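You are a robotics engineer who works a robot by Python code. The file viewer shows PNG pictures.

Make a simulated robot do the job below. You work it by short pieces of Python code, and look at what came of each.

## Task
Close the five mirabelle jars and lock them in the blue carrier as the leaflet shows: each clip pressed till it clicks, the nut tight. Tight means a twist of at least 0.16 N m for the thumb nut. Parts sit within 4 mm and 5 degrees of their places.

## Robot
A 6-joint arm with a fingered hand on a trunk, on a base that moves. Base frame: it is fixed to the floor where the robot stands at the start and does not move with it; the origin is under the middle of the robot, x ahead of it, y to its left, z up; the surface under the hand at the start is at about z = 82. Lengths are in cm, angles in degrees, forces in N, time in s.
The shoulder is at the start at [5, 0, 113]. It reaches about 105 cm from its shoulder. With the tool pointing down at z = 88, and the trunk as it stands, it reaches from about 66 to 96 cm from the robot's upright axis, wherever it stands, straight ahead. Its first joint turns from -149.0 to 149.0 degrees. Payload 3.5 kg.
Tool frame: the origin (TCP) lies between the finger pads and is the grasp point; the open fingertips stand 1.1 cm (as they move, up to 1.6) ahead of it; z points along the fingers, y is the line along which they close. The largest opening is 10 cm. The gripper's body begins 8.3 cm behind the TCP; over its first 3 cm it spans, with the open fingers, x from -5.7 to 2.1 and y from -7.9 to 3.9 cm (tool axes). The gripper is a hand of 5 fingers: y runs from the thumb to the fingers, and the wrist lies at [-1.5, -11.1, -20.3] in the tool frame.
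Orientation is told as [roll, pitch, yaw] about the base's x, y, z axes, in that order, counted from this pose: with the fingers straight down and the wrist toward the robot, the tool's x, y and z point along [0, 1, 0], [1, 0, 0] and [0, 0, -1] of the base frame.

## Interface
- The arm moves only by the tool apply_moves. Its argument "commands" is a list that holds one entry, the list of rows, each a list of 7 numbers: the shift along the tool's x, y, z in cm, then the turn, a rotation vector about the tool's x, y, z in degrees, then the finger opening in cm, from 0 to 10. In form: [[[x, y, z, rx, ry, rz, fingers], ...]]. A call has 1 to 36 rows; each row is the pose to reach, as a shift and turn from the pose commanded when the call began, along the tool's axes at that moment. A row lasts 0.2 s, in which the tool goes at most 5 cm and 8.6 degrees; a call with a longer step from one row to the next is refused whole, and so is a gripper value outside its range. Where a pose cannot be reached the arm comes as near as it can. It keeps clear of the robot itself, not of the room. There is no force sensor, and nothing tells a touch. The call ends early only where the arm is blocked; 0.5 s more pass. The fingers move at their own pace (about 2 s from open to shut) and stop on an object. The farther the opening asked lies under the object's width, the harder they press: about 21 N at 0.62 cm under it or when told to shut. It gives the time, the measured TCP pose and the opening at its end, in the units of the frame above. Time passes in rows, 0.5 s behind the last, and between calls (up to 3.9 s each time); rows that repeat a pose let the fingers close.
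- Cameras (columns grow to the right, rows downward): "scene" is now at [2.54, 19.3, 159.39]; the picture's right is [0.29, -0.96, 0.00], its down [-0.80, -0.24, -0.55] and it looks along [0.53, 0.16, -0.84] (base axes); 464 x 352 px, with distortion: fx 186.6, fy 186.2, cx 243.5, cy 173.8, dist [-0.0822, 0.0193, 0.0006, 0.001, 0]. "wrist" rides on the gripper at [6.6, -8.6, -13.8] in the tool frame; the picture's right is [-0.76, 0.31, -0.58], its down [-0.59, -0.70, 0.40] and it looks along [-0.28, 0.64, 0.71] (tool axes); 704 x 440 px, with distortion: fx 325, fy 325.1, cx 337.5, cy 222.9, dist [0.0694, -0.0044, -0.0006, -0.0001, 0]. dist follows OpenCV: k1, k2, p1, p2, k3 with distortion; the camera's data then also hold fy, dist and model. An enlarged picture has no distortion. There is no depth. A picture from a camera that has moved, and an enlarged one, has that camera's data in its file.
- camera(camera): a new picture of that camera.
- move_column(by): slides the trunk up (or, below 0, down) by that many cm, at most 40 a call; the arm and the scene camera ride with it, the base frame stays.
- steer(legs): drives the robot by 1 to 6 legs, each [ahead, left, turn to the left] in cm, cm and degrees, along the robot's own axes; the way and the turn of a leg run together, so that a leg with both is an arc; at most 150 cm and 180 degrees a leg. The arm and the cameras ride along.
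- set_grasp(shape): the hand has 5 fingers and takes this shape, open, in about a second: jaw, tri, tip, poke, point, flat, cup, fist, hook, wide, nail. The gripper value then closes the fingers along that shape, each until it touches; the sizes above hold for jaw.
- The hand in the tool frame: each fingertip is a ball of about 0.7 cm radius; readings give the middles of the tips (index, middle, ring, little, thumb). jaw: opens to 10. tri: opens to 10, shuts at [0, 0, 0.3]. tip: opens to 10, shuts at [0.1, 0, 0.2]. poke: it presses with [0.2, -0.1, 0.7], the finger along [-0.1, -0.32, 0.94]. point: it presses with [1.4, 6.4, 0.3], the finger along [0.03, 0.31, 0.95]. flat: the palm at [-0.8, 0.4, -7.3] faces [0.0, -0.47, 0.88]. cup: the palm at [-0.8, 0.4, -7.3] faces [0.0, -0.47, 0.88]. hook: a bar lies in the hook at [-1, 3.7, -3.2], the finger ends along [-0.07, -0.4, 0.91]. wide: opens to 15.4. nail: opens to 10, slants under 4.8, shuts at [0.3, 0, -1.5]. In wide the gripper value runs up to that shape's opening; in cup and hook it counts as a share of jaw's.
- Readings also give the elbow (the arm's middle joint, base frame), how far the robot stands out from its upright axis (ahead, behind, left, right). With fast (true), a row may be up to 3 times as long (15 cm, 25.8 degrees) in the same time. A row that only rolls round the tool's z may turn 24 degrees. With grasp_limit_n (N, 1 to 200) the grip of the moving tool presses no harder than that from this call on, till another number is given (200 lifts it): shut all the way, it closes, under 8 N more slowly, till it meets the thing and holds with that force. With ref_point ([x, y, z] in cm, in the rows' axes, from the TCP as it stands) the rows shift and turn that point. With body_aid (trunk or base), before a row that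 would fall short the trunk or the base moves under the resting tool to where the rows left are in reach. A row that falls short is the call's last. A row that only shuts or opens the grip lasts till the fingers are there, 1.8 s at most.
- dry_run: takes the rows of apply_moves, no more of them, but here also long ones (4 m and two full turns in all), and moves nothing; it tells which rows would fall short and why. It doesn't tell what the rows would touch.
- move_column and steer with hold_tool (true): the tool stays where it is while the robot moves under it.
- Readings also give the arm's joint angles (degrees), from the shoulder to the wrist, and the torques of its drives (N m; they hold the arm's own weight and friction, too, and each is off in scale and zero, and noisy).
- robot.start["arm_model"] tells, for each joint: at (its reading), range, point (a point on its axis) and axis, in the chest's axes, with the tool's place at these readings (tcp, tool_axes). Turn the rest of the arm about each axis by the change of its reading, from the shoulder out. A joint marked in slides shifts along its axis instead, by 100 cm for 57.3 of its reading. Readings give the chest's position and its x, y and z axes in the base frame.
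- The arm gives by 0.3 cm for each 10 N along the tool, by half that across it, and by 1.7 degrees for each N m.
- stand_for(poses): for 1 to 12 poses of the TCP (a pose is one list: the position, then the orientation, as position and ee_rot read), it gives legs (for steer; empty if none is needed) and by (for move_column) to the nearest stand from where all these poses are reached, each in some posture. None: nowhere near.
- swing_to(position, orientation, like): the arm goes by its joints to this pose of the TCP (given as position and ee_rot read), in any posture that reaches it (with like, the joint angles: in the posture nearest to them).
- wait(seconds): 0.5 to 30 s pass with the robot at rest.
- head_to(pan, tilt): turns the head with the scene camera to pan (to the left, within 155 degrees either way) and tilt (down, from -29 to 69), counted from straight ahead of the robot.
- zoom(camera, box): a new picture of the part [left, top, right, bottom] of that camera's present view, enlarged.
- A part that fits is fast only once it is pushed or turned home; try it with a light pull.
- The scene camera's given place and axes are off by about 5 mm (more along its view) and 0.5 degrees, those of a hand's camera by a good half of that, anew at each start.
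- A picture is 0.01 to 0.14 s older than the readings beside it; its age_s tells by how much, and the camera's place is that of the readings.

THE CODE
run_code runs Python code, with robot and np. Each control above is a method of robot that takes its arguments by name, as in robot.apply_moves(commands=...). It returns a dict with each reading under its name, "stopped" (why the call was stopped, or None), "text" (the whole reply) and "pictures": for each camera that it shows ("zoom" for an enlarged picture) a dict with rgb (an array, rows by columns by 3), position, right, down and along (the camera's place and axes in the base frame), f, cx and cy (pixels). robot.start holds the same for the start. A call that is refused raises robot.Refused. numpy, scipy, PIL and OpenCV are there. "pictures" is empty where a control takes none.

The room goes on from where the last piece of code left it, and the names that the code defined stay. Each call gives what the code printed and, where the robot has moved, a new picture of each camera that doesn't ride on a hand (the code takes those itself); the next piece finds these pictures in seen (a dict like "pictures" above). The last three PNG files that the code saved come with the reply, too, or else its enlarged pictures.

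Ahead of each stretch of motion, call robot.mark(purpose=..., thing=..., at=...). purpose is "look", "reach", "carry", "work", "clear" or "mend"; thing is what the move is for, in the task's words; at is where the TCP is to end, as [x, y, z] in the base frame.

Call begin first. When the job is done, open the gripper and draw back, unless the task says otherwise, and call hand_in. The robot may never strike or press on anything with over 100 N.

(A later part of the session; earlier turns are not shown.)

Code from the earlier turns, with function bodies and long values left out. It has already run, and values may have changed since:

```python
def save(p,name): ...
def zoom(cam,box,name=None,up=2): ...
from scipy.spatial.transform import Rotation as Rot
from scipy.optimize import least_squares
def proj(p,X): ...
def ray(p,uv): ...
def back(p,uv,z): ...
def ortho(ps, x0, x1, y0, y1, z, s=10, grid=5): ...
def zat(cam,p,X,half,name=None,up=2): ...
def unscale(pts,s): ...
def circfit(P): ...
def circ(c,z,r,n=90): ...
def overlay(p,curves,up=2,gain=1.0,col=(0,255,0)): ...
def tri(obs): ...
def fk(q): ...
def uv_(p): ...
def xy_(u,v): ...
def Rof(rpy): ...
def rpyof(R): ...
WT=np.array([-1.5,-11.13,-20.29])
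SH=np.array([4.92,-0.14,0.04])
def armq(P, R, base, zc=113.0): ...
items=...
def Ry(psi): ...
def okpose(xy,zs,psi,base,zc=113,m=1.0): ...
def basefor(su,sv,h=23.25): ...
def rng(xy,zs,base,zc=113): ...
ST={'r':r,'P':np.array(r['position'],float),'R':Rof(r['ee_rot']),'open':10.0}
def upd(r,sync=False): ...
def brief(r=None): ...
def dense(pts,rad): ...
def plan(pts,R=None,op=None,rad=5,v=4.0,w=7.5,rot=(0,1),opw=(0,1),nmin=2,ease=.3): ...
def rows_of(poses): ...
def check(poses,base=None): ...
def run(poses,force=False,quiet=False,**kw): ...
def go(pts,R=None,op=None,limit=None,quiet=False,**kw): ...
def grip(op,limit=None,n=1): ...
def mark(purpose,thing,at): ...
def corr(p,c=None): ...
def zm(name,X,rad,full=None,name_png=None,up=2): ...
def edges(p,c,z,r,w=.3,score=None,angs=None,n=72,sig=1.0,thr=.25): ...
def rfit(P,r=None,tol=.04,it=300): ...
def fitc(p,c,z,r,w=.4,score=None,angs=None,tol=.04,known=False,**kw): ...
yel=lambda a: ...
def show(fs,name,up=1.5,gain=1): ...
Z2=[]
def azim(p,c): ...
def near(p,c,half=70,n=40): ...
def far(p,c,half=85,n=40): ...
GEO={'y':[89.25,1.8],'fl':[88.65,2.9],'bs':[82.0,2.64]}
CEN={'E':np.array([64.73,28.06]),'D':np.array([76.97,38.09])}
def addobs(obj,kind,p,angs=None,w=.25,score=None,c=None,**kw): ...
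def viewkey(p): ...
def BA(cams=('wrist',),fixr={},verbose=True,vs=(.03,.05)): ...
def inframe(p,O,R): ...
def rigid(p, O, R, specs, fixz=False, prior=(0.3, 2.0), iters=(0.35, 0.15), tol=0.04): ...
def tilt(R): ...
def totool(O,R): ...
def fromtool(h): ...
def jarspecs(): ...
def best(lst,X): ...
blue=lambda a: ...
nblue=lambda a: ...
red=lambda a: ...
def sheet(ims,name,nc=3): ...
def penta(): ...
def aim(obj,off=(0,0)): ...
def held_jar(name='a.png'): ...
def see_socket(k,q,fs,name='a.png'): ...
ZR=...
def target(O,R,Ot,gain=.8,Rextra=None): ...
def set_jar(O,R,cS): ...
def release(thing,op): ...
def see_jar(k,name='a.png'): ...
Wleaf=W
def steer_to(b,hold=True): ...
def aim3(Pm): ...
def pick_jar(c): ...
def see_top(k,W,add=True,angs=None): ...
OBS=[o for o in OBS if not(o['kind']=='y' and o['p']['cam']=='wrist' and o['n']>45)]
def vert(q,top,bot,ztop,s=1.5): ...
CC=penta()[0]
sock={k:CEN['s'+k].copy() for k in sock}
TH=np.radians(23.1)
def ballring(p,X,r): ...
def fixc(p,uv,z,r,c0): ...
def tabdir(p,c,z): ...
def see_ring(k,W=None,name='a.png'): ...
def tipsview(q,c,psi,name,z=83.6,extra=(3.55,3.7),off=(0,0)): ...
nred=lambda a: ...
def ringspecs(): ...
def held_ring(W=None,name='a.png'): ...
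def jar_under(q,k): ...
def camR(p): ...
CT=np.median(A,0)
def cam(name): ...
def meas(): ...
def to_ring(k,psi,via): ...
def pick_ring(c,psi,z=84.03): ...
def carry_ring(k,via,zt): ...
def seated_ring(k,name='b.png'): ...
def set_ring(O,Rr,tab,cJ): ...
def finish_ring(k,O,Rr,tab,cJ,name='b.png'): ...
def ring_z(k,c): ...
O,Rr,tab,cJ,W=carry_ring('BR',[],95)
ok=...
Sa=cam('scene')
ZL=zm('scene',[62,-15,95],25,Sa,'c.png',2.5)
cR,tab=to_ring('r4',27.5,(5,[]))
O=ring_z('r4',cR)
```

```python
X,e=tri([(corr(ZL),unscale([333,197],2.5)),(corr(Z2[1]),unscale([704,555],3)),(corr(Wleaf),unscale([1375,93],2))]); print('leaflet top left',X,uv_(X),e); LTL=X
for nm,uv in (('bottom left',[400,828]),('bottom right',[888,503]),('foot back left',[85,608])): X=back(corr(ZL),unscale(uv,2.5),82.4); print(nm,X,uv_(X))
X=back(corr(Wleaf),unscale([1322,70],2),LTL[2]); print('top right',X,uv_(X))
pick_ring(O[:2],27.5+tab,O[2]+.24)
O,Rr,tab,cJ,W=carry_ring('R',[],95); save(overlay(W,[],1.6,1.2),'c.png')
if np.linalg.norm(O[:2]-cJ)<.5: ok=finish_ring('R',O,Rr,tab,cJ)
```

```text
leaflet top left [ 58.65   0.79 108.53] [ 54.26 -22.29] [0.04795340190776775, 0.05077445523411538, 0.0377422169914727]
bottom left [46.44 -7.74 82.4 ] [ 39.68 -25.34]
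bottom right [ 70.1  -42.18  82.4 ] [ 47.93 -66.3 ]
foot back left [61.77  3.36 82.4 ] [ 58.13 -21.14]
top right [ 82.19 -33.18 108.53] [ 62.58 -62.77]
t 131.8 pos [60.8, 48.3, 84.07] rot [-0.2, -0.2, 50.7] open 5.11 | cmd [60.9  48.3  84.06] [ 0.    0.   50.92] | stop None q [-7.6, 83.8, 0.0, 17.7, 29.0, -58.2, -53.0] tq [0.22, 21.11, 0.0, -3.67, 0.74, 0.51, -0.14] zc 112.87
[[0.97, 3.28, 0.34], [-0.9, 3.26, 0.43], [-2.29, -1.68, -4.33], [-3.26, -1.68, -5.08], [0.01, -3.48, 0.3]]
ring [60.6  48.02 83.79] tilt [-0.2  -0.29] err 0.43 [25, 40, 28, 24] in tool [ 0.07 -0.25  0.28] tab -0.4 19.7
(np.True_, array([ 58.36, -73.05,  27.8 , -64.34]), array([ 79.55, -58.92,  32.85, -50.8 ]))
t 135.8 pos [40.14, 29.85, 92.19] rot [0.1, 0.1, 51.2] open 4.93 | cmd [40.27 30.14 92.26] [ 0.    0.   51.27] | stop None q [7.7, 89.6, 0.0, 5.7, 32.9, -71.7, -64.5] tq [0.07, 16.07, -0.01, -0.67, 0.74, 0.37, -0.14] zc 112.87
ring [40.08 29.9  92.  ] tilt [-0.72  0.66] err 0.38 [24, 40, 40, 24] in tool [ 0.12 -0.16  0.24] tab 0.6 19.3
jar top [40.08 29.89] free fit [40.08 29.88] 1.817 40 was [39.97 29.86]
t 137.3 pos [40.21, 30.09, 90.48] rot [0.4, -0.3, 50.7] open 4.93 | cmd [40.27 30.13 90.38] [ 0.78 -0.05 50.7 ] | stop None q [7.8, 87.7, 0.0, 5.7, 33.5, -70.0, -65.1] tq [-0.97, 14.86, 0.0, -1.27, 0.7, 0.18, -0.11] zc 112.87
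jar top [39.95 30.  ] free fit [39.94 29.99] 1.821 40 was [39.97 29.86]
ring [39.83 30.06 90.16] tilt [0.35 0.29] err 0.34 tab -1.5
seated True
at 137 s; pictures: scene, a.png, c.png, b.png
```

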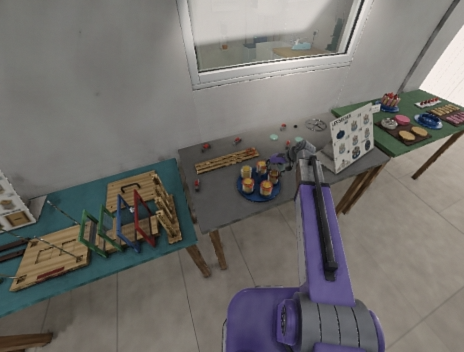

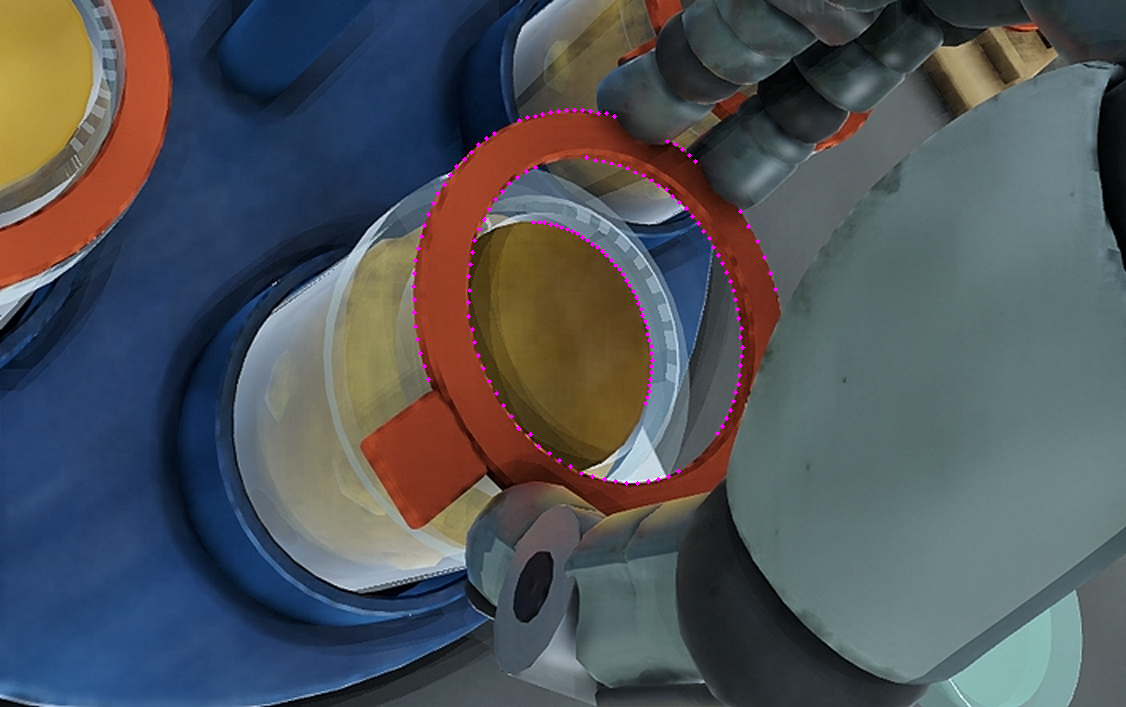

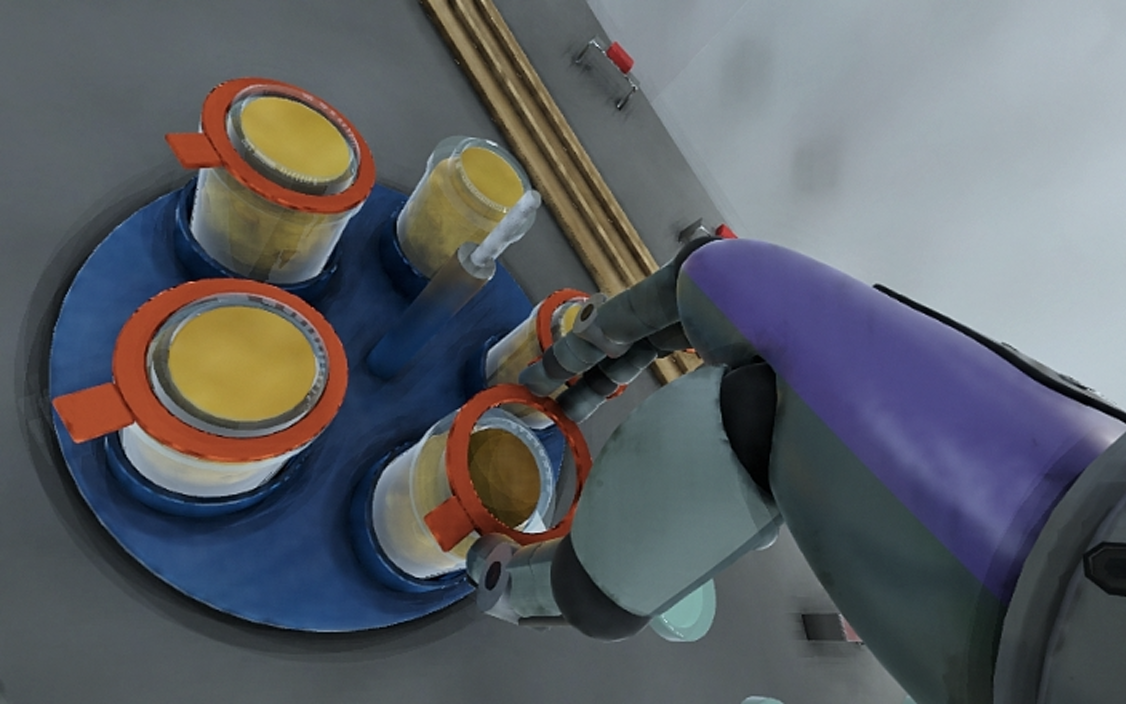

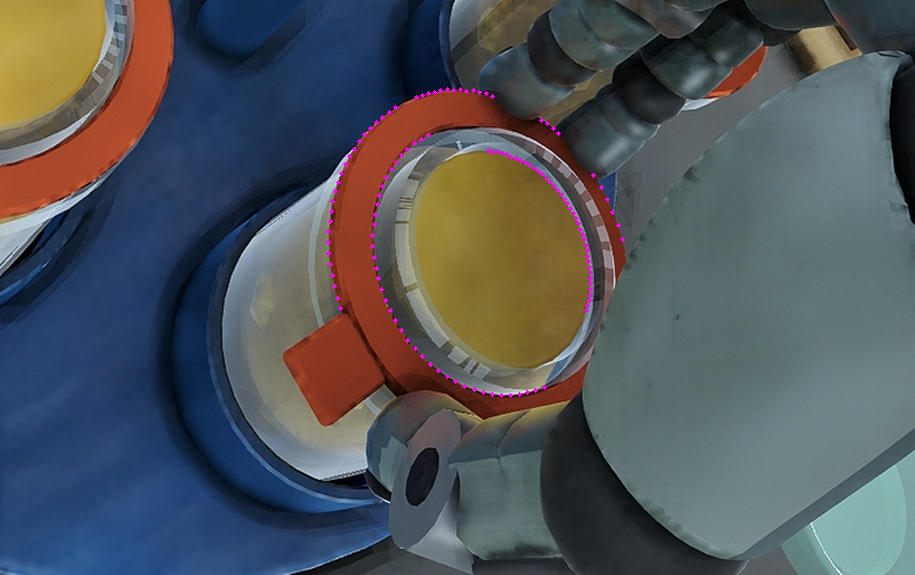

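```python
GEO['lt']=[83.35,2.85]
grn=lambda a:a[...,1]-a[...,0]
ims=[]
for k in ('l1','l2','l3','l4','l5'):
    qq=corr(ZR[k]); c=np.array(items[k]); f=fitc(qq,c,*GEO['lt'],1.0,grn,far(qq,c,85),known=True,sig=.7,tol=.06); CEN[k]=f['c']; print(k,f['c'],uv_(f['c']),round(f['r'],2),f['n']); ims.append(show(f,None,.8))
sheet(ims,'a.png')
LC=np.array([[*xy_(39.7,-25.3),82.4],LTL]); LT=np.array([LTL,[82.2,-33.2,108.5]])
def segdist(a,b,S):
    t=np.linspace(0,1,41)[:,None]; A=a+(b-a)*t; B=S[0]+(S[1]-S[0])*t
    return np.linalg.norm(A[:,None]-B[None],axis=2).min()
def leafclear(P,R,base,zc=113):
    Rb=Rot.from_euler('z',base[2],degrees=True).as_matrix(); S=np.array([base[0],base[1],zc])+Rb@SH; W=np.asarray(P)+R@WT
    Cm=np.asarray(P)+R@CT
    return min(segdist(S,W,LC),segdist(S,W,LT)),min(segdist(W,np.asarray(P),LC),segdist(W,np.asarray(P),LT),segdist(W,Cm,LC),segdist(W,Cm,LT))
for su,sv in ((-6,2),(-5.5,6),(-5,10)):
    b=basefor(su,sv,0); print(su,sv,{k:rng(sock[k],[90,96],b) for k in sock}); print('   ',{k:rng(CEN[k],[83.5,93],b) for k in ('r5','l1','l2','l3','l4','l5')})
    print('   l5',[(p,np.round(leafclear([*CEN['l5'],83.3],Ry(p),b),1).tolist()) for p in (-30,-50,-70)])
```

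```text
l1 [80.02 24.55] [83.24 -8.82] 2.86 32
l2 [55.6  23.14] [60.22 -0.53] 2.86 39
l3 [47.49 13.19] [48.85 -6.5 ] 2.91 39
l4 [59.   13.27] [ 59.48 -10.94] 2.87 38
l5 [77.36  7.7 ] [ 74.18 -23.26] 2.83 38
-6 2 {'F': [(-90, -60), (80, 130)], 'L': [(-90, 0), (35, 135)], 'BL': [(-95, 135)], 'BR': [(-100, 125)], 'R': [(-100, -50), (55, 125)]}
    {'r5': [(-70, 70)], 'l1': [(-35, 5)], 'l2': [(-120, 115)], 'l3': [(-125, -70), (35, 110)], 'l4': [(-130, 110)], 'l5': [(-85, 35)]}
   l5 [(-30, [6.7, 11.2]), (-50, [9.8, 14.2]), (-70, [12.1, 17.9])]
-5.5 6 {'F': [(-95, -70), (85, 125)], 'L': [(-90, -25), (50, 135)], 'BL': [(-95, 130)], 'BR': [(-105, 120)], 'R': [(-105, -60), (55, 120)]}
    {'r5': [(-80, 75)], 'l1': [(-35, 0)], 'l2': [(-125, 115)], 'l3': [(-130, -70), (30, 105)], 'l4': [(-130, 105)], 'l5': [(-85, 30)]}
   l5 [(-30, [7.1, 11.2]), (-50, [10.3, 14.2]), (-70, [12.8, 17.9])]
-5 10 {'F': [(-100, -80), (90, 120)], 'L': [(-95, -40), (60, 130)], 'BL': [(-100, 125)], 'BR': [(-110, 120)], 'R': [(-110, -70), (55, 115)]}
    {'r5': [(-85, 75)], 'l1': [(-35, -5)], 'l2': [(-125, 110)], 'l3': [(-135, -70), (25, 100)], 'l4': [(-135, 100)], 'l5': [(-80, 20)]}
   l5 [(-30, [7.6, 11.2]), (-50, [10.8, 14.2]), (-70, [13.4, 17.9])]
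at 137 s; pictures: a.png
```

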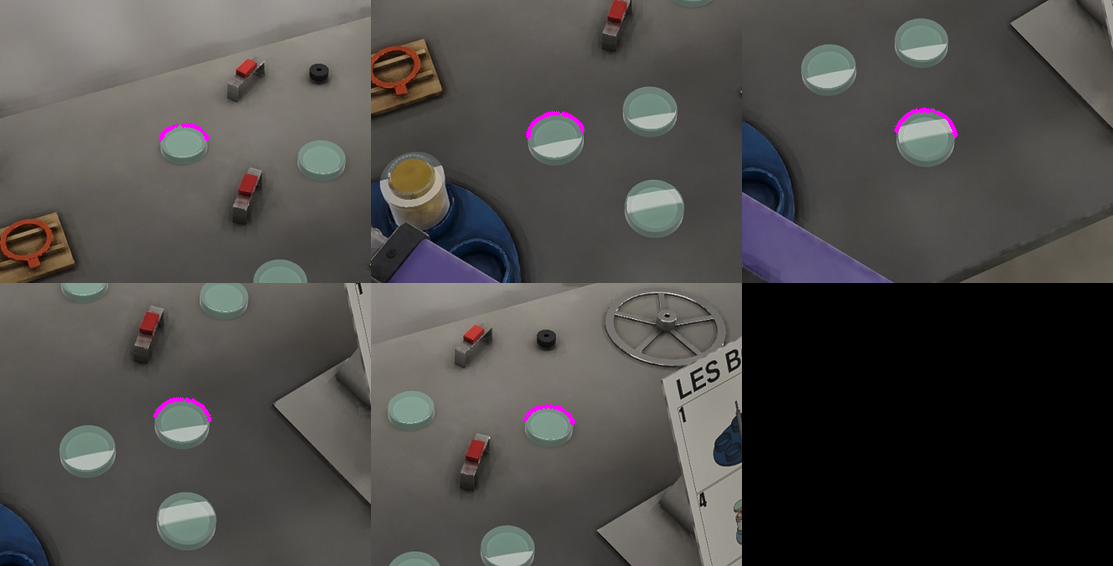

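```python
release('rubber ring',6.3)
mark('reach','rubber ring',[*CEN['r5'],84.1]); P0=ST['P'].copy()
go([P0+[0,0,5.5],[*xy_(71,13.5),95],[*xy_(72,13.5),92]],Ry(27.5),7.8,rad=[3,3],opw=(.3,.9))
steer_to(basefor(-6,1,0))
go([[*CEN['r5'],90],[*CEN['r5'],86.3]],Ry(27.5),rad=3)
cR,tab,q=see_ring('r5'); O=ring_z('r5',cR); yv=(Ry(27.5)@np.array([0,1,0]))[:2]; tipsview(q,cR-.62*yv,27.5+tab,'a.png')
Sa=cam('scene'); zm('scene',[*CC,89],12,Sa,'b.png',2);
```

```text
t 138.9 pos [40.22, 30.12, 90.43] rot [0.5, -0.3, 50.7] open 6.38 | cmd [40.27 30.13 90.38] [ 0.78 -0.05 50.7 ] | stop None q [7.8, 87.7, 0.0, 5.7, 33.6, -69.9, -65.1] tq [0.19, 15.94, -0.18, -1.47, 0.79, 0.27, -0.12] zc 112.87
t 142.0 pos [60.74, 40.65, 92.09] rot [0.2, -0.1, 50.9] open 7.65 | cmd [60.93 40.67 92.  ] [ 0.   0.  50.6] | stop None q [-2.0, 89.5, 0.0, 17.2, 30.0, -66.3, -55.2] tq [0.29, 21.97, -0.01, -0.68, 0.67, 0.47, -0.12] zc 112.87
t: 149.5
position: [60.78, 40.85, 91.99]
ee_rot: [0.2, -0.1, 50.8]
opening: 7.65
shape: tri
fingertips: [[0.87, 4.59, 0.27], [-0.89, 4.61, 0.21], [-2.34, -1.72, -4.12], [-3.3, -1.56, -4.92], [0.01, -4.71, 0.37]]
joint angles: [-28.2, 89.5, 0.0, 11.8, 16.6, -55.7, -27.7]
joint torques: [0.1, 19.33, 0.25, -0.16, 0.39, 0.66, -0.02]
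elbow: [46.05, 26.3, 112.55]
trunk travel left (down, up): [-62.5, 8.5]
robot x, y, heading: [-10.6, -1.11, 0.2]
stands out: [77.6, 33.6, 47.5, 31.1]
chest position: [-10.59, -0.98, 113.02]
chest axes: [[1.0, -0.0007, -0.0008], [0.0007, 1.0, -0.0016], [0.0008, 0.0016, 1.0]]
head pan, tilt: [0.1, 48.0]
t 150.3 pos [64.28, 41.29, 86.3] rot [0.4, -0.1, 50.7] open 7.68 | cmd [64.35 41.25 86.3 ] [ 0.   0.  50.6] | stop None q [-27.1, 85.0, 0.0, 13.9, 18.4, -51.8, -30.6] tq [-0.51, 20.77, 0.18, -3.17, 0.31, 0.76, -0.08] zc 113.02
r5 ro wrist [64.25 41.17] 2.886 40
ring [64.23 41.17] tab 0.14999999999999858 20.0
ring by size [64.22 41.16 83.81] [ 0.08 -0.01] 0.4326173823296656
at 150 s; pictures: scene, a.png, b.png
```

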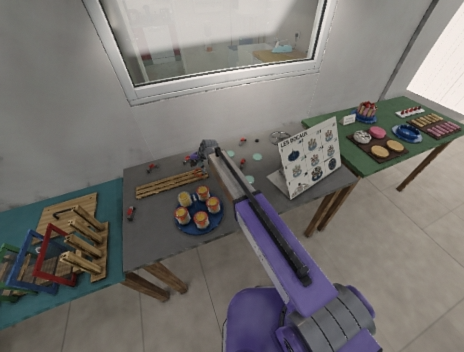

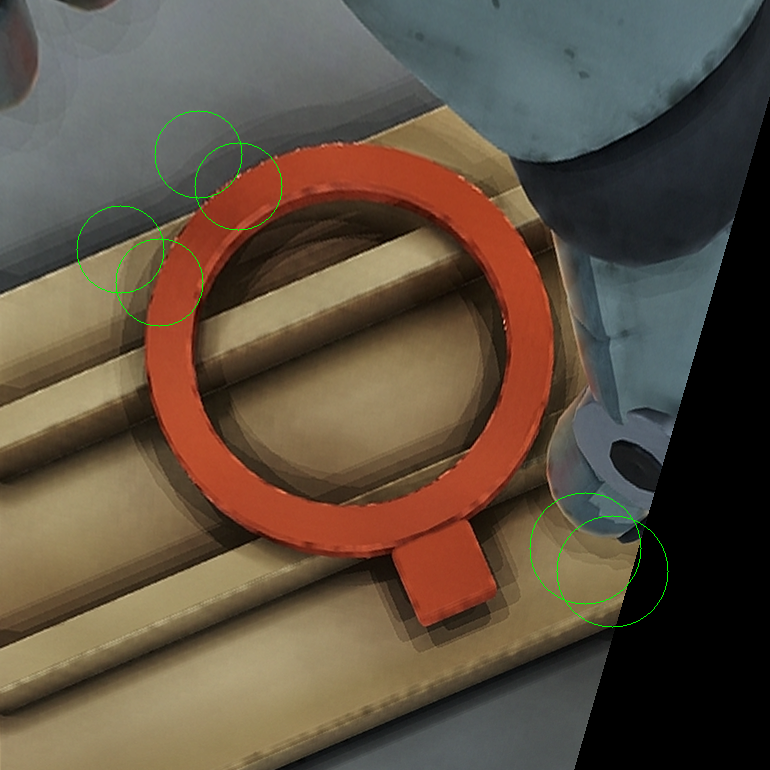

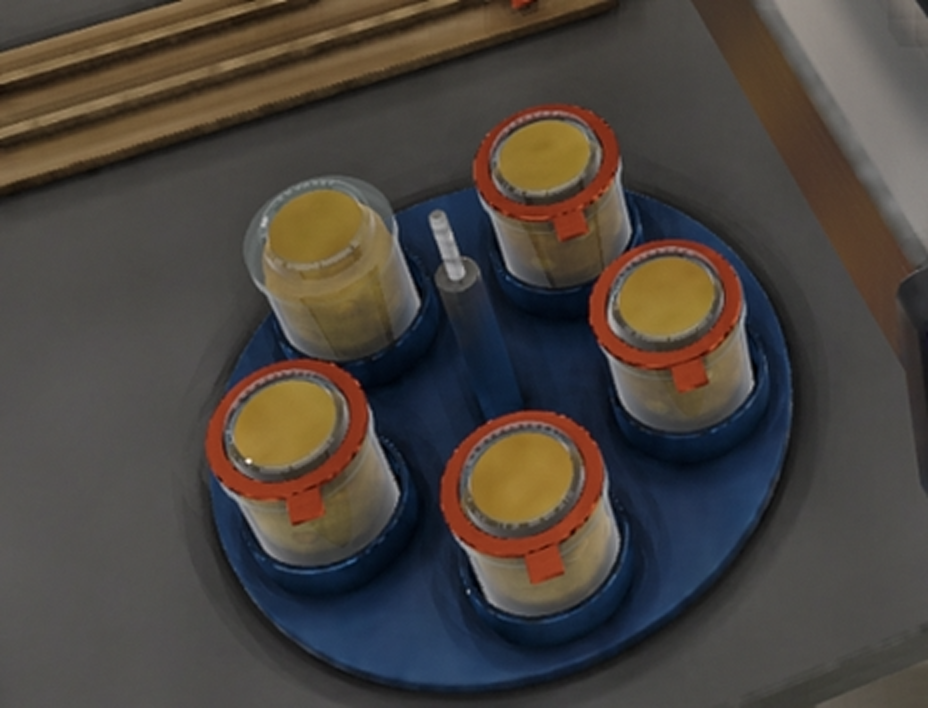

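```python
pick_ring(O[:2]-.42*yv,27.5+tab,O[2]+.24)
O,Rr,tab,cJ,W=carry_ring('BL',[],95); save(overlay(W,[],1.6,1.2),'c.png')
Sa=cam('scene'); zm('scene',[*sock['BL'],92],8,Sa,'b.png',2);
```

```text
t 153.3 pos [63.96, 40.72, 84.08] rot [0.4, -0.2, 50.7] open 5.33 | cmd [64.11 40.77 84.09] [ 0.    0.   50.75] | stop None q [-26.9, 83.2, 0.0, 13.7, 18.9, -50.1, -31.6] tq [0.11, 19.78, 0.07, -3.82, 0.39, 0.73, -0.07] zc 113.02
[[0.75, 3.66, 0.43], [-0.83, 3.07, 0.4], [-2.26, -1.85, -4.53], [-3.16, -1.84, -5.51], [-0.01, -3.45, 0.24]]
ring [63.59 40.87 83.91] tilt [-0.45  0.28] err 0.39 [29, 40, 38, 24] in tool [ 0.41 -0.16  0.2 ] tab -0.7 19.8
(np.True_, array([ 56.3 , -56.12,   9.05, -31.39]), array([ 72.12, -50.47,  18.39, -15.15]))
t 156.1 pos [43.86, 44.05, 92.26] rot [0.3, -0.1, 51.2] open 5.16 | cmd [43.75 43.96 92.18] [ 0.    0.   51.43] | stop None q [-39.2, 89.6, 0.0, 4.7, 9.3, -53.4, -15.1] tq [0.56, 15.94, -0.25, -0.75, 0.36, 0.73, -0.19] zc 113.02
ring [43.22 44.27 91.97] tilt [-0.49  1.39] err 0.35 [29, 40, 40, 23] in tool [ 0.53 -0.19  0.27] tab 0.2 19.3
jar top [43.08 44.12] free fit [43.08 44.12] 1.809 40 was [43.23 44.05]
at 156 s; pictures: scene, a.png, c.png, b.png
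```

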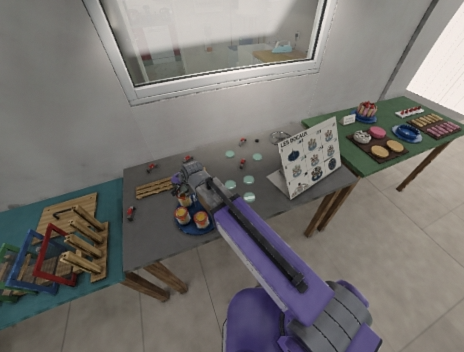

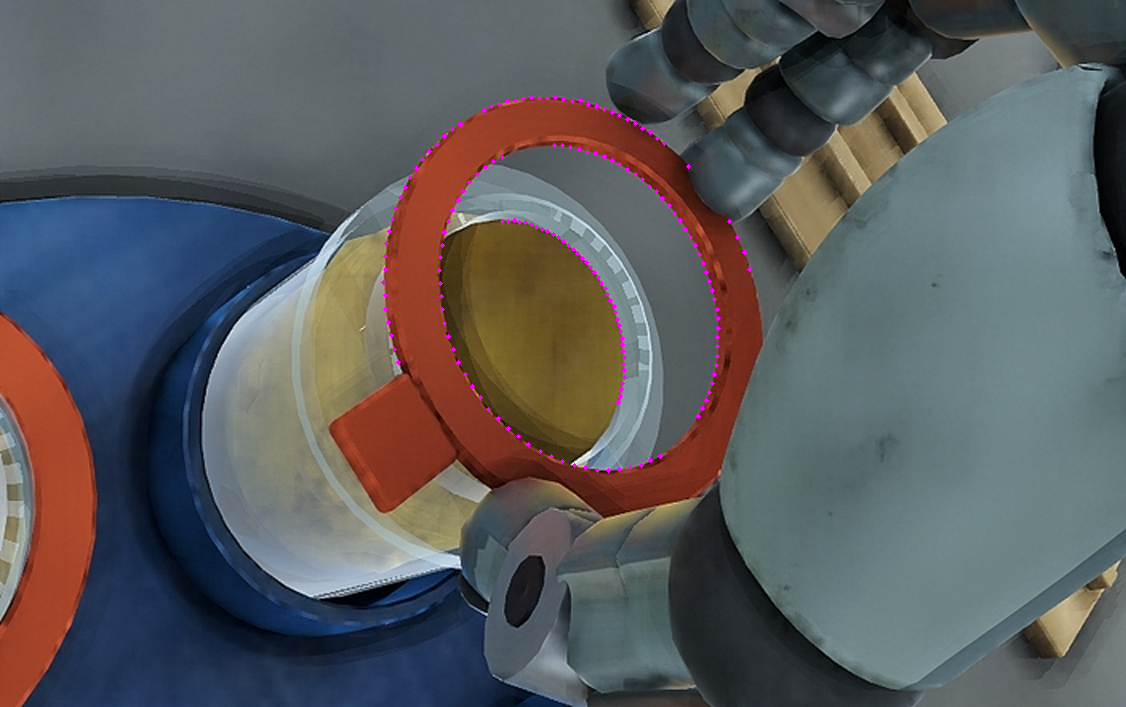

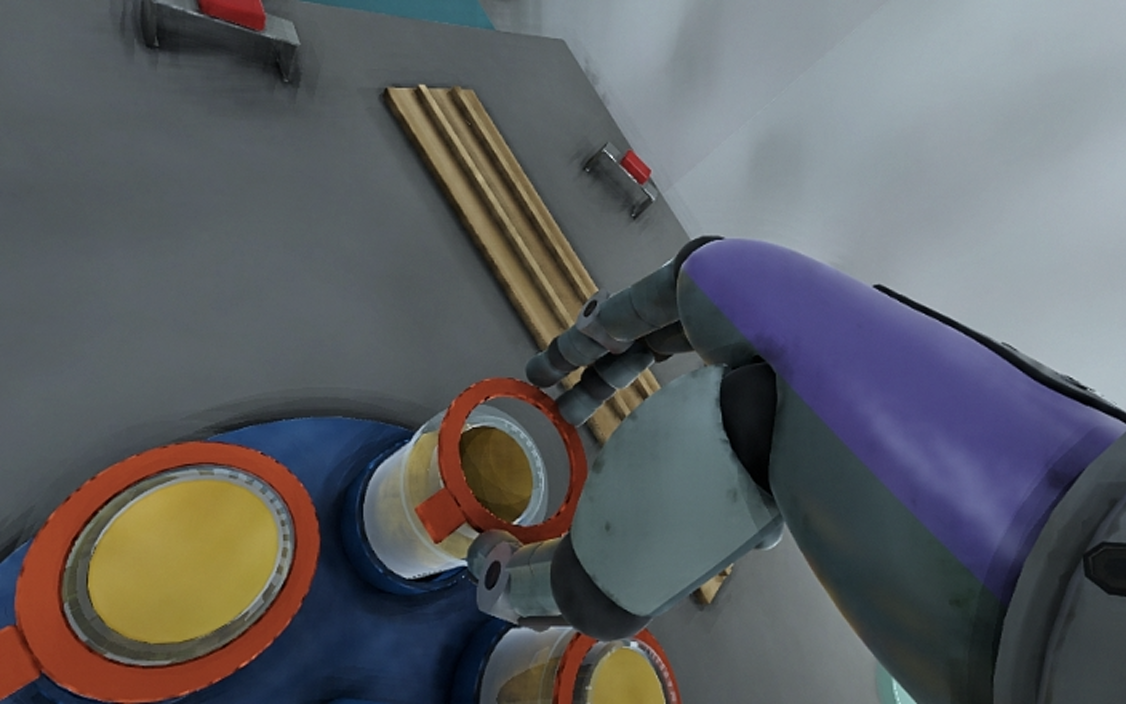

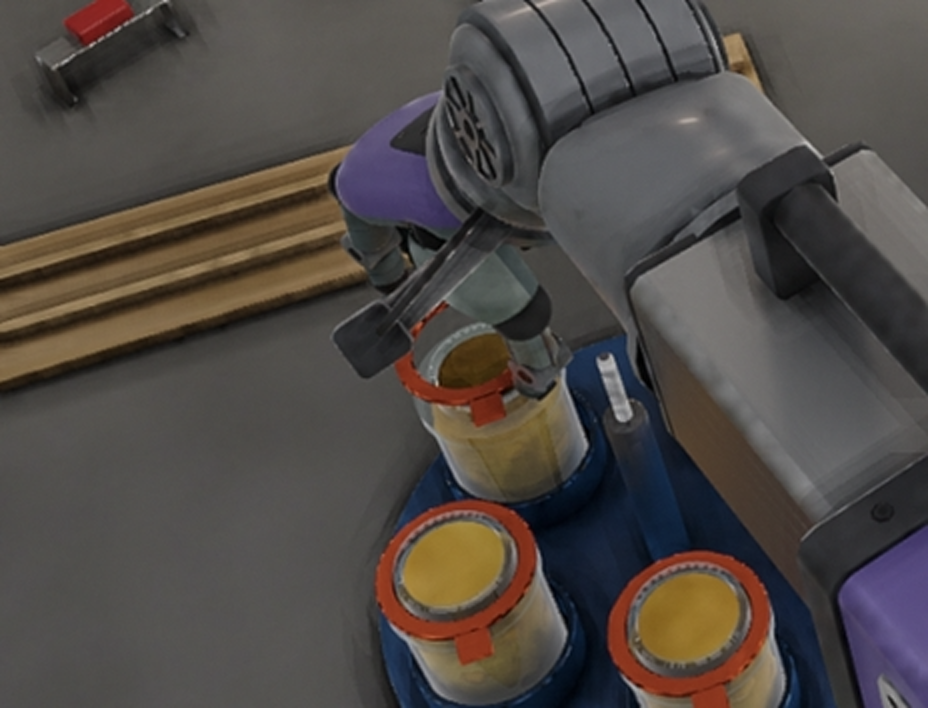

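```python
ok=finish_ring('BL',O,Rr,tab,cJ)
if ok:
    release('rubber ring',6.6)
    mark('reach','glass lid',[*CEN['l1'],83.4]); P0=ST['P'].copy()
    ps=plan([P0+[0,0,5],[*CEN['l1'],93],[*CEN['l1'],86.5]],Ry(-5),7.2,rad=[3,4],rot=(.2,.8),opw=(.3,.6)); print(check(ps)); run(ps)
    W=cam('wrist'); ql=zm('wrist',[*CEN['l1'],83],4.3,W); save(overlay(ql,[circ(CEN['l1'],*GEO['lt']),circ(CEN['l1'],82.3,2.85)],2,1.2),'a.png')
    Sa=cam('scene'); zm('scene',[*CC,89],12,Sa,'c.png',2);
```

```text
t 157.4 pos [43.52, 43.94, 90.47] rot [1.1, -0.7, 51.2] open 5.2 | cmd [43.61 43.79 90.32] [ 1.   -0.62 51.19] | stop None q [-38.8, 87.6, 0.0, 4.5, 11.0, -51.2, -16.2] tq [0.21, 13.51, -0.27, -2.81, 0.17, 0.26, -0.11] zc 113.03
jar top [43.23 44.08] free fit [43.21 44.07] 1.827 40 was [43.23 44.05]
ring [43.04 44.06 90.27] tilt [-0.65  0.52] err 0.32 tab 0.5
seated True
t 159.0 pos [43.3, 43.89, 90.33] rot [1.3, -0.5, 51.1] open 6.57 | cmd [43.61 43.79 90.32] [ 1.   -0.62 51.19] | stop None q [-38.8, 87.6, 0.0, 4.5, 11.0, -51.3, -16.1] tq [0.24, 16.15, -0.43, -1.32, 0.28, 0.85, -0.11] zc 113.02
(np.True_, array([ 55.94, -56.58,   0.75, -21.05]), array([ 78.67, -48.48,  13.59,  -1.17]))
t 162.7 pos [80.0, 24.52, 86.3] rot [0.0, 0.1, 18.1] open 7.15 | cmd [80.02 24.55 86.5 ] [ 0.   0.  18.1] | stop None q [-15.4, 85.5, 0.0, 17.5, 2.4, -48.6, -3.7] tq [0.2, 22.25, -0.03, -2.61, 0.05, 0.85, -0.07] zc 113.02
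at 163 s; pictures: scene, b.png, a.png, c.png
```

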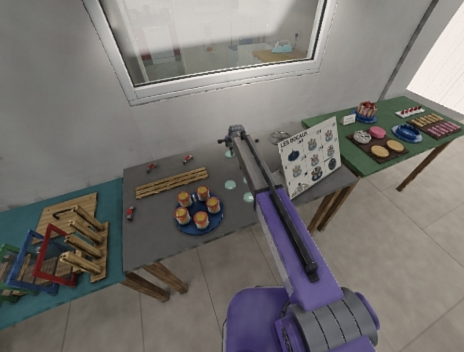

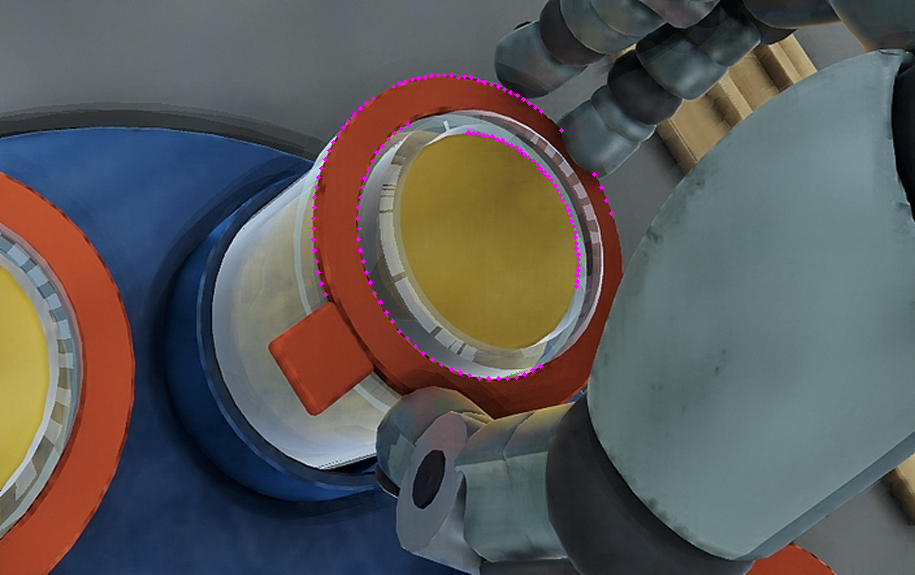

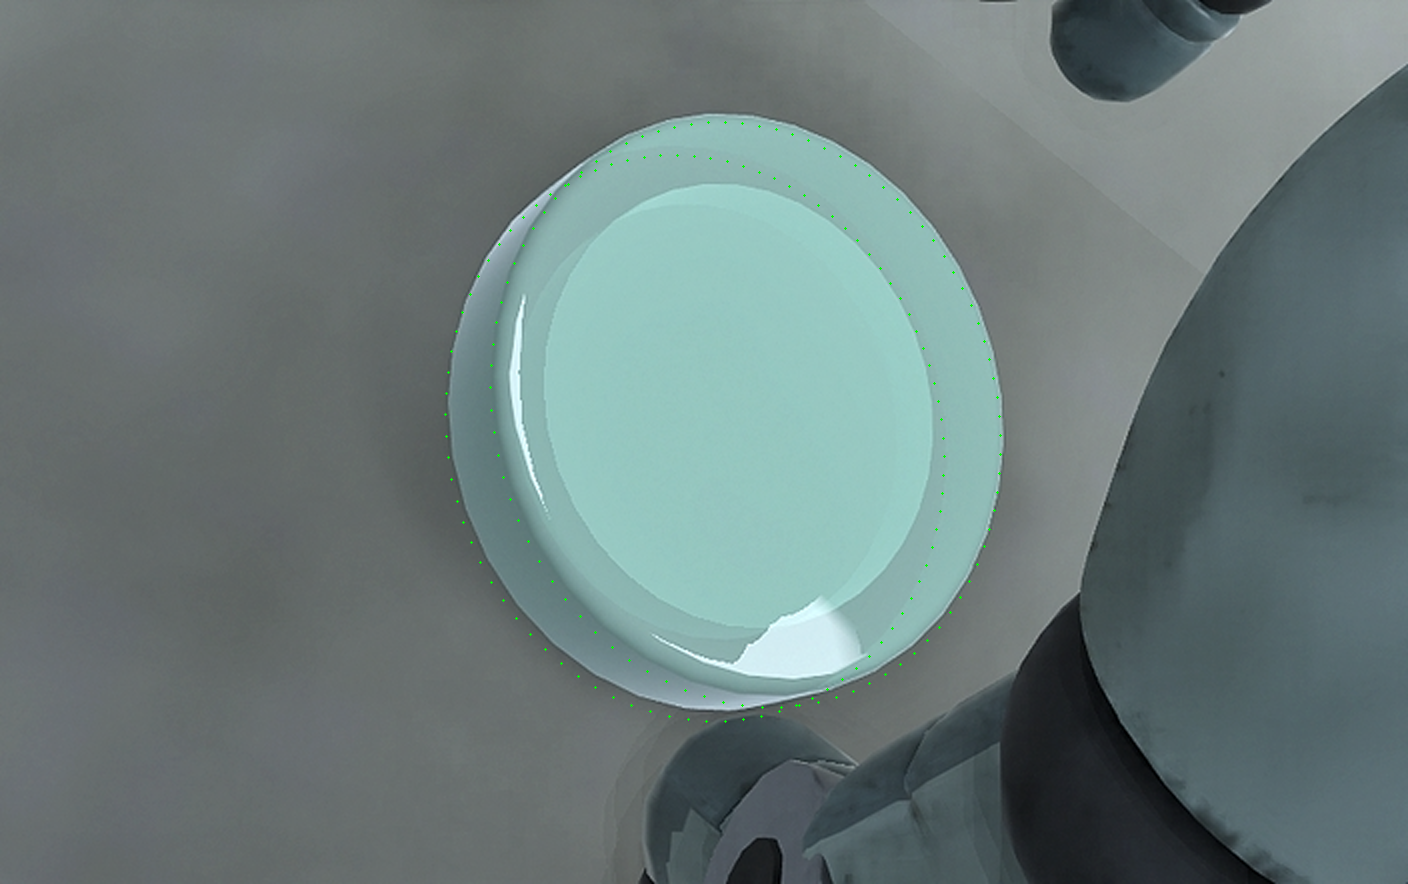

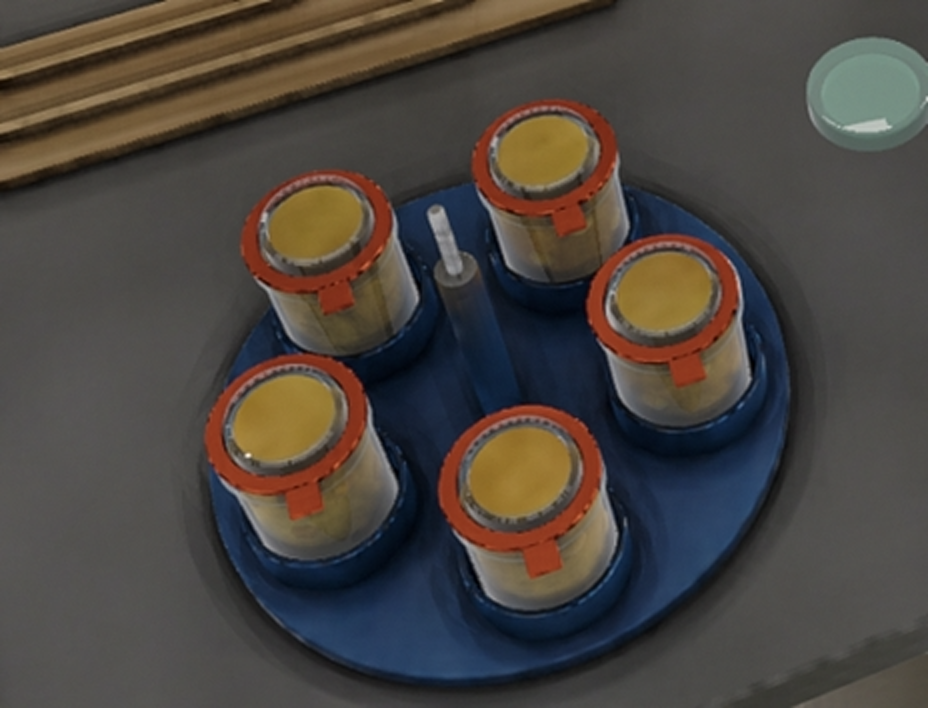

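```python
ZT=82.3; c=CEN['l1']
f1=fitc(ql,c,ZT,2.85,.3,None,near(ql,c,70)); f2=fitc(ql,c,83.35,2.85,.3,None,far(ql,c,75)); f3=fitc(ql,c+[.1,0],83.2,2.25,.25,None,None)
print(f1['c'],f1['r'],f2['c'],f2['r'],f3['c'],f3['r'],f3['n'])
def res(x): return np.r_[np.linalg.norm(back(ql,f1['uv'],ZT)[:,:2]-x[:2],axis=1)-x[2],np.linalg.norm(back(ql,f2['uv'],x[3])[:,:2]-x[:2],axis=1)-x[2],np.linalg.norm(back(ql,f3['uv'],x[4])[:,:2]-x[:2],axis=1)-x[5]]
s=least_squares(res,[*c,2.85,83.3,83.2,2.25]); print(s.x,np.std(s.fun)); LID=s.x.copy()
show([f1,f2,f3],'a.png',1.6);
```

```text
[80.13 24.59] 2.858129789923362 [80.14 24.59] 2.8364060960960367 [80.   24.64] 2.177258490173964 68
[80.12 24.6   2.85 83.37 83.    2.2 ] 0.005633303307204241
at 163 s; pictures: a.png
```

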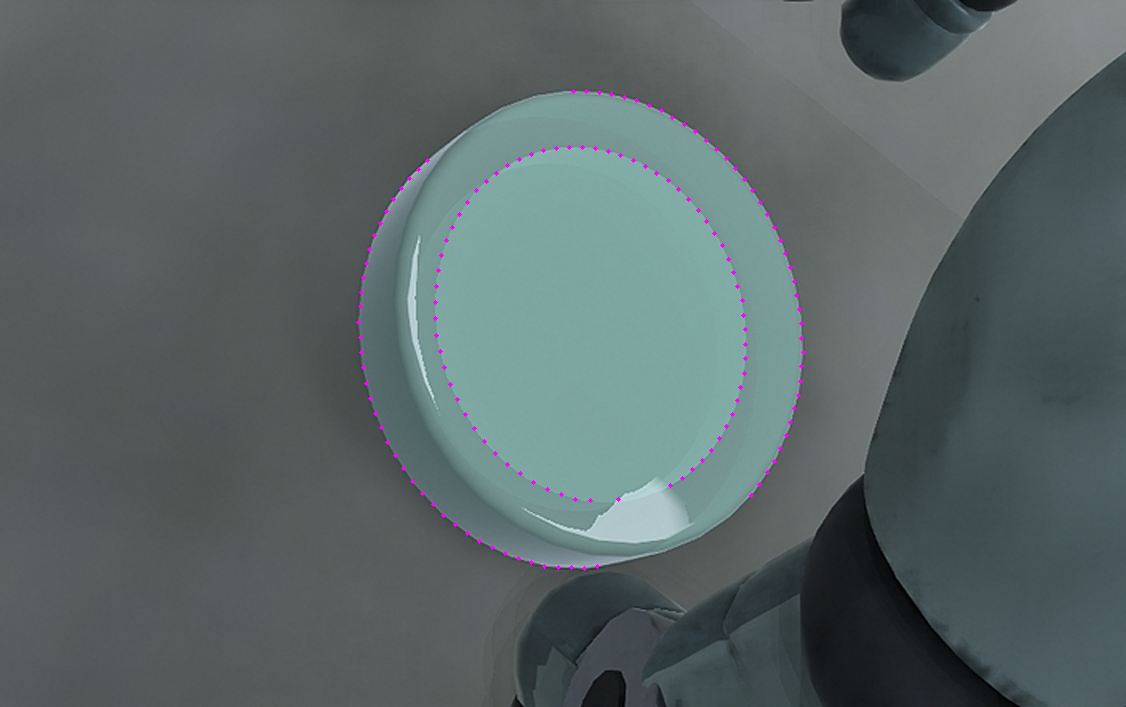

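```python
def lidspecs(inner=True):
    s=[(0,2.85,None,lambda q:azim(q,(0,0))+np.linspace(-70,35,36)),(1.07,2.85,None,lambda q:azim(q,(0,0))+np.r_[np.linspace(-135,-98,14),np.linspace(170,198,8)])]
    return s+[(.7,2.2,None,None)] if inner else s
def see_lid(k,W=None,name='a.png'):
    W=W or cam('wrist'); c=CEN[k]; q=zm('wrist',[*c,83],4.3,W)
    sp=[(0,2.85,None,lambda q:near(q,(0,0),65)),(1.07,2.85,None,lambda q:far(q,(0,0),75)),(.7,2.2,None,None)]
    O,R_,fs,e=rigid(q,[*c,82.3],np.eye(3),sp,prior=(.08,.3),iters=(.4,.2,.1)); print('lid',O,tilt(R_),round(e,2),[len(f['uv']) for f in fs]); show(fs,name,1.0); return O
def pick_lid(O,psi):
    Rt=Ry(psi); Pm=np.r_[O[:2]-(Rt@np.array([.12,-.05,0]))[:2],O[2]+1.18]; Pt=aim3(Pm); mark('reach','glass lid',Pt)
    ps=plan([Pt+[0,0,1.5],Pt],Rt,op=6.9,v=1.1,rad=.5,rot=(0,.5),opw=(0,.4)); ps+=[(ps[-1][0],ps[-1][1],ps[-1][2]),(ps[-1][0],ps[-1][1],0.0)]
    r=run(ps,grasp_limit_n=8); print(r['fingertips']); assert 4.6<r['opening']<5.8
def held_lid(W=None,guess=None):
    W=W or cam('wrist'); P,R=meas(); q=zm('wrist',P+[0,0,-1.4],4.8,W)
    O,Rr,fs,e=rigid(q,P+R@(np.array([.2,-.1,1.18]) if guess is None else guess),np.eye(3),lidspecs(),prior=(.15,2),iters=(.35,.2,.1) if guess is None else (.15,.1))
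    print('lid',O,'tilt',tilt(Rr),'err',round(e,2),[len(f['uv']) for f in fs],'in tool',totool(O,Rr)[0]); return O,Rr,fs,q,W
O=see_lid('l1',W); pick_lid(O,-5)
O,Rr,fs,q,W=held_lid(); show(fs,'b.png',1.6); HL=totool(O,Rr)
```

```text
lid [80.12 24.6  82.29] [-0.07  0.06] 0.22 [40, 40, 68]
t 165.1 pos [80.24, 24.67, 83.58] rot [0.0, 0.0, 18.1] open 5.06 | cmd [80.22 24.57 83.55] [ 0.   0.  18.1] | stop None q [-15.4, 83.4, 0.0, 17.8, 2.4, -46.5, -3.7] tq [0.43, 21.89, -0.27, -3.28, 0.1, 0.89, -0.16] zc 113.02
[[0.94, 3.07, 0.37], [-0.86, 3.21, 0.36], [-2.28, -1.74, -4.29], [-3.27, -1.54, -5.06], [0.08, -3.65, 0.34]]
lid [79.78 24.52 82.34] tilt [0.11 0.02] err 0.29 [35, 19, 71] in tool [ 0.04 -0.39  1.25]
at 165 s; pictures: scene, a.png, b.png
```

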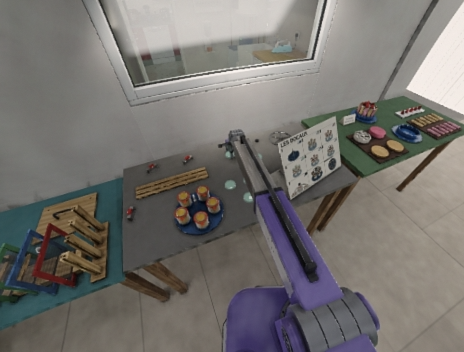

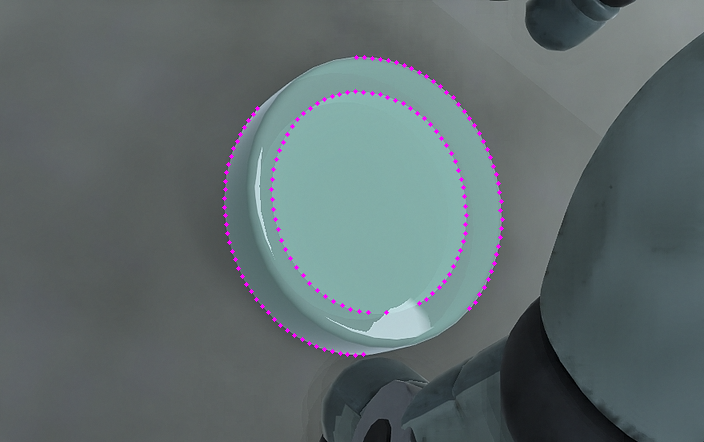

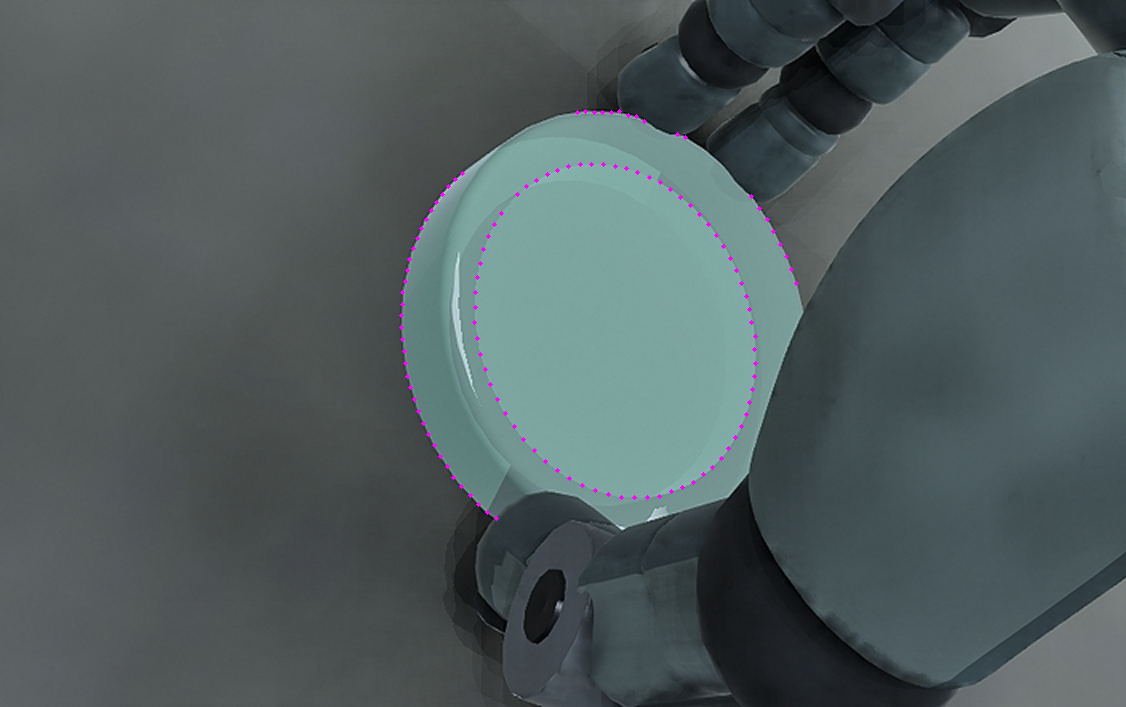

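```python
Sa=cam('scene'); ROFF={}
for k in sock:
    qq=zm('scene',[*sock[k],90],4.5,Sa); c0=CEN['t'+k]
    fy=fitc(qq,c0,*GEO['y2'],.4,yel,far(qq,c0,100),known=True,sig=.7,tol=.05); cy=fixc(qq,fy['uv'],GEO['y2'][0],1.79,c0)
    fr=fitc(qq,c0,89.93,2.9,.4,red,None,known=True,sig=.7,tol=.06); ROFF[k]=fr['c']-cy
    print(k,'jar',cy,'ring',fr['c'],round(fr['r'],2),'tab',np.round(tabdir(qq,fr['c'],89.9)-[203.1,0],1),'sock',sock[k])
def carry_lid(k,psi,via,zt,rot=(.05,.7)):
    Rt=Ry(psi); Pm=np.r_[CEN['t'+k],92.6]-Rt@HL[0]; Pt=aim3(Pm); P0=ST['P'].copy()
    mark('carry','glass lid',Pt-[0,0,2.6])
    ps=plan([P0+[0,0,min(zt-P0[2],9)]]+via+[[Pt[0],Pt[1],zt],Pt],Rt,rad=[5]+[6]*len(via)+[2],rot=rot,v=3.8)
    print(check(ps),'leaflet',np.min([leafclear(p[0],p[1],ST['r']['robot x, y, heading']) for p in ps],0)); run(ps)
carry_lid('BL',-25,[],96)
O,Rr,fs,q,W=held_lid(guess=HL[0]); show(fs,'a.png',2,1.2);
```

```text
F jar [32.34 34.29] ring [32.3  34.33] 2.94 tab [-1.6 19.3] sock [32.4  34.37]
L jar [34.53 43.29] ring [34.53 43.28] 2.93 tab [ 0.  19.8] sock [34.39 43.08]
BL jar [43.18 43.98] ring [43.03 44.  ] 2.94 tab [ 1.4 20.1] sock [43.3  43.87]
BR jar [46.72 35.58] ring [46.68 35.56] 2.93 tab [ 1.2 20.7] sock [46.8  35.64]
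R jar [39.98 29.95] ring [39.92 30.05] 2.92 tab [-1.4 19.9] sock [40.06 29.79]
(np.True_, array([ 58.29, -69.89, -30.18,  -3.65]), array([ 79.08, -46.83,   2.21,  56.63])) leaflet [15.22 22.2 ]
t 170.1 pos [43.41, 44.03, 93.92] rot [0.1, 0.2, -1.9] open 0.01 | cmd [43.59 44.01 93.8 ] [ 0.   0.  -1.9] | stop None q [-49.2, 91.2, 0.0, 5.8, -29.9, -68.8, 56.4] tq [-0.12, 16.35, 0.08, -0.55, -0.64, 0.45, -0.06] zc 113.02
lid [43.35 43.94 92.35] tilt [-0.7   3.75] err 1.5 [18, 9, 29] in tool [-0.13 -0.17  1.46]
at 170 s; pictures: scene, a.png
```

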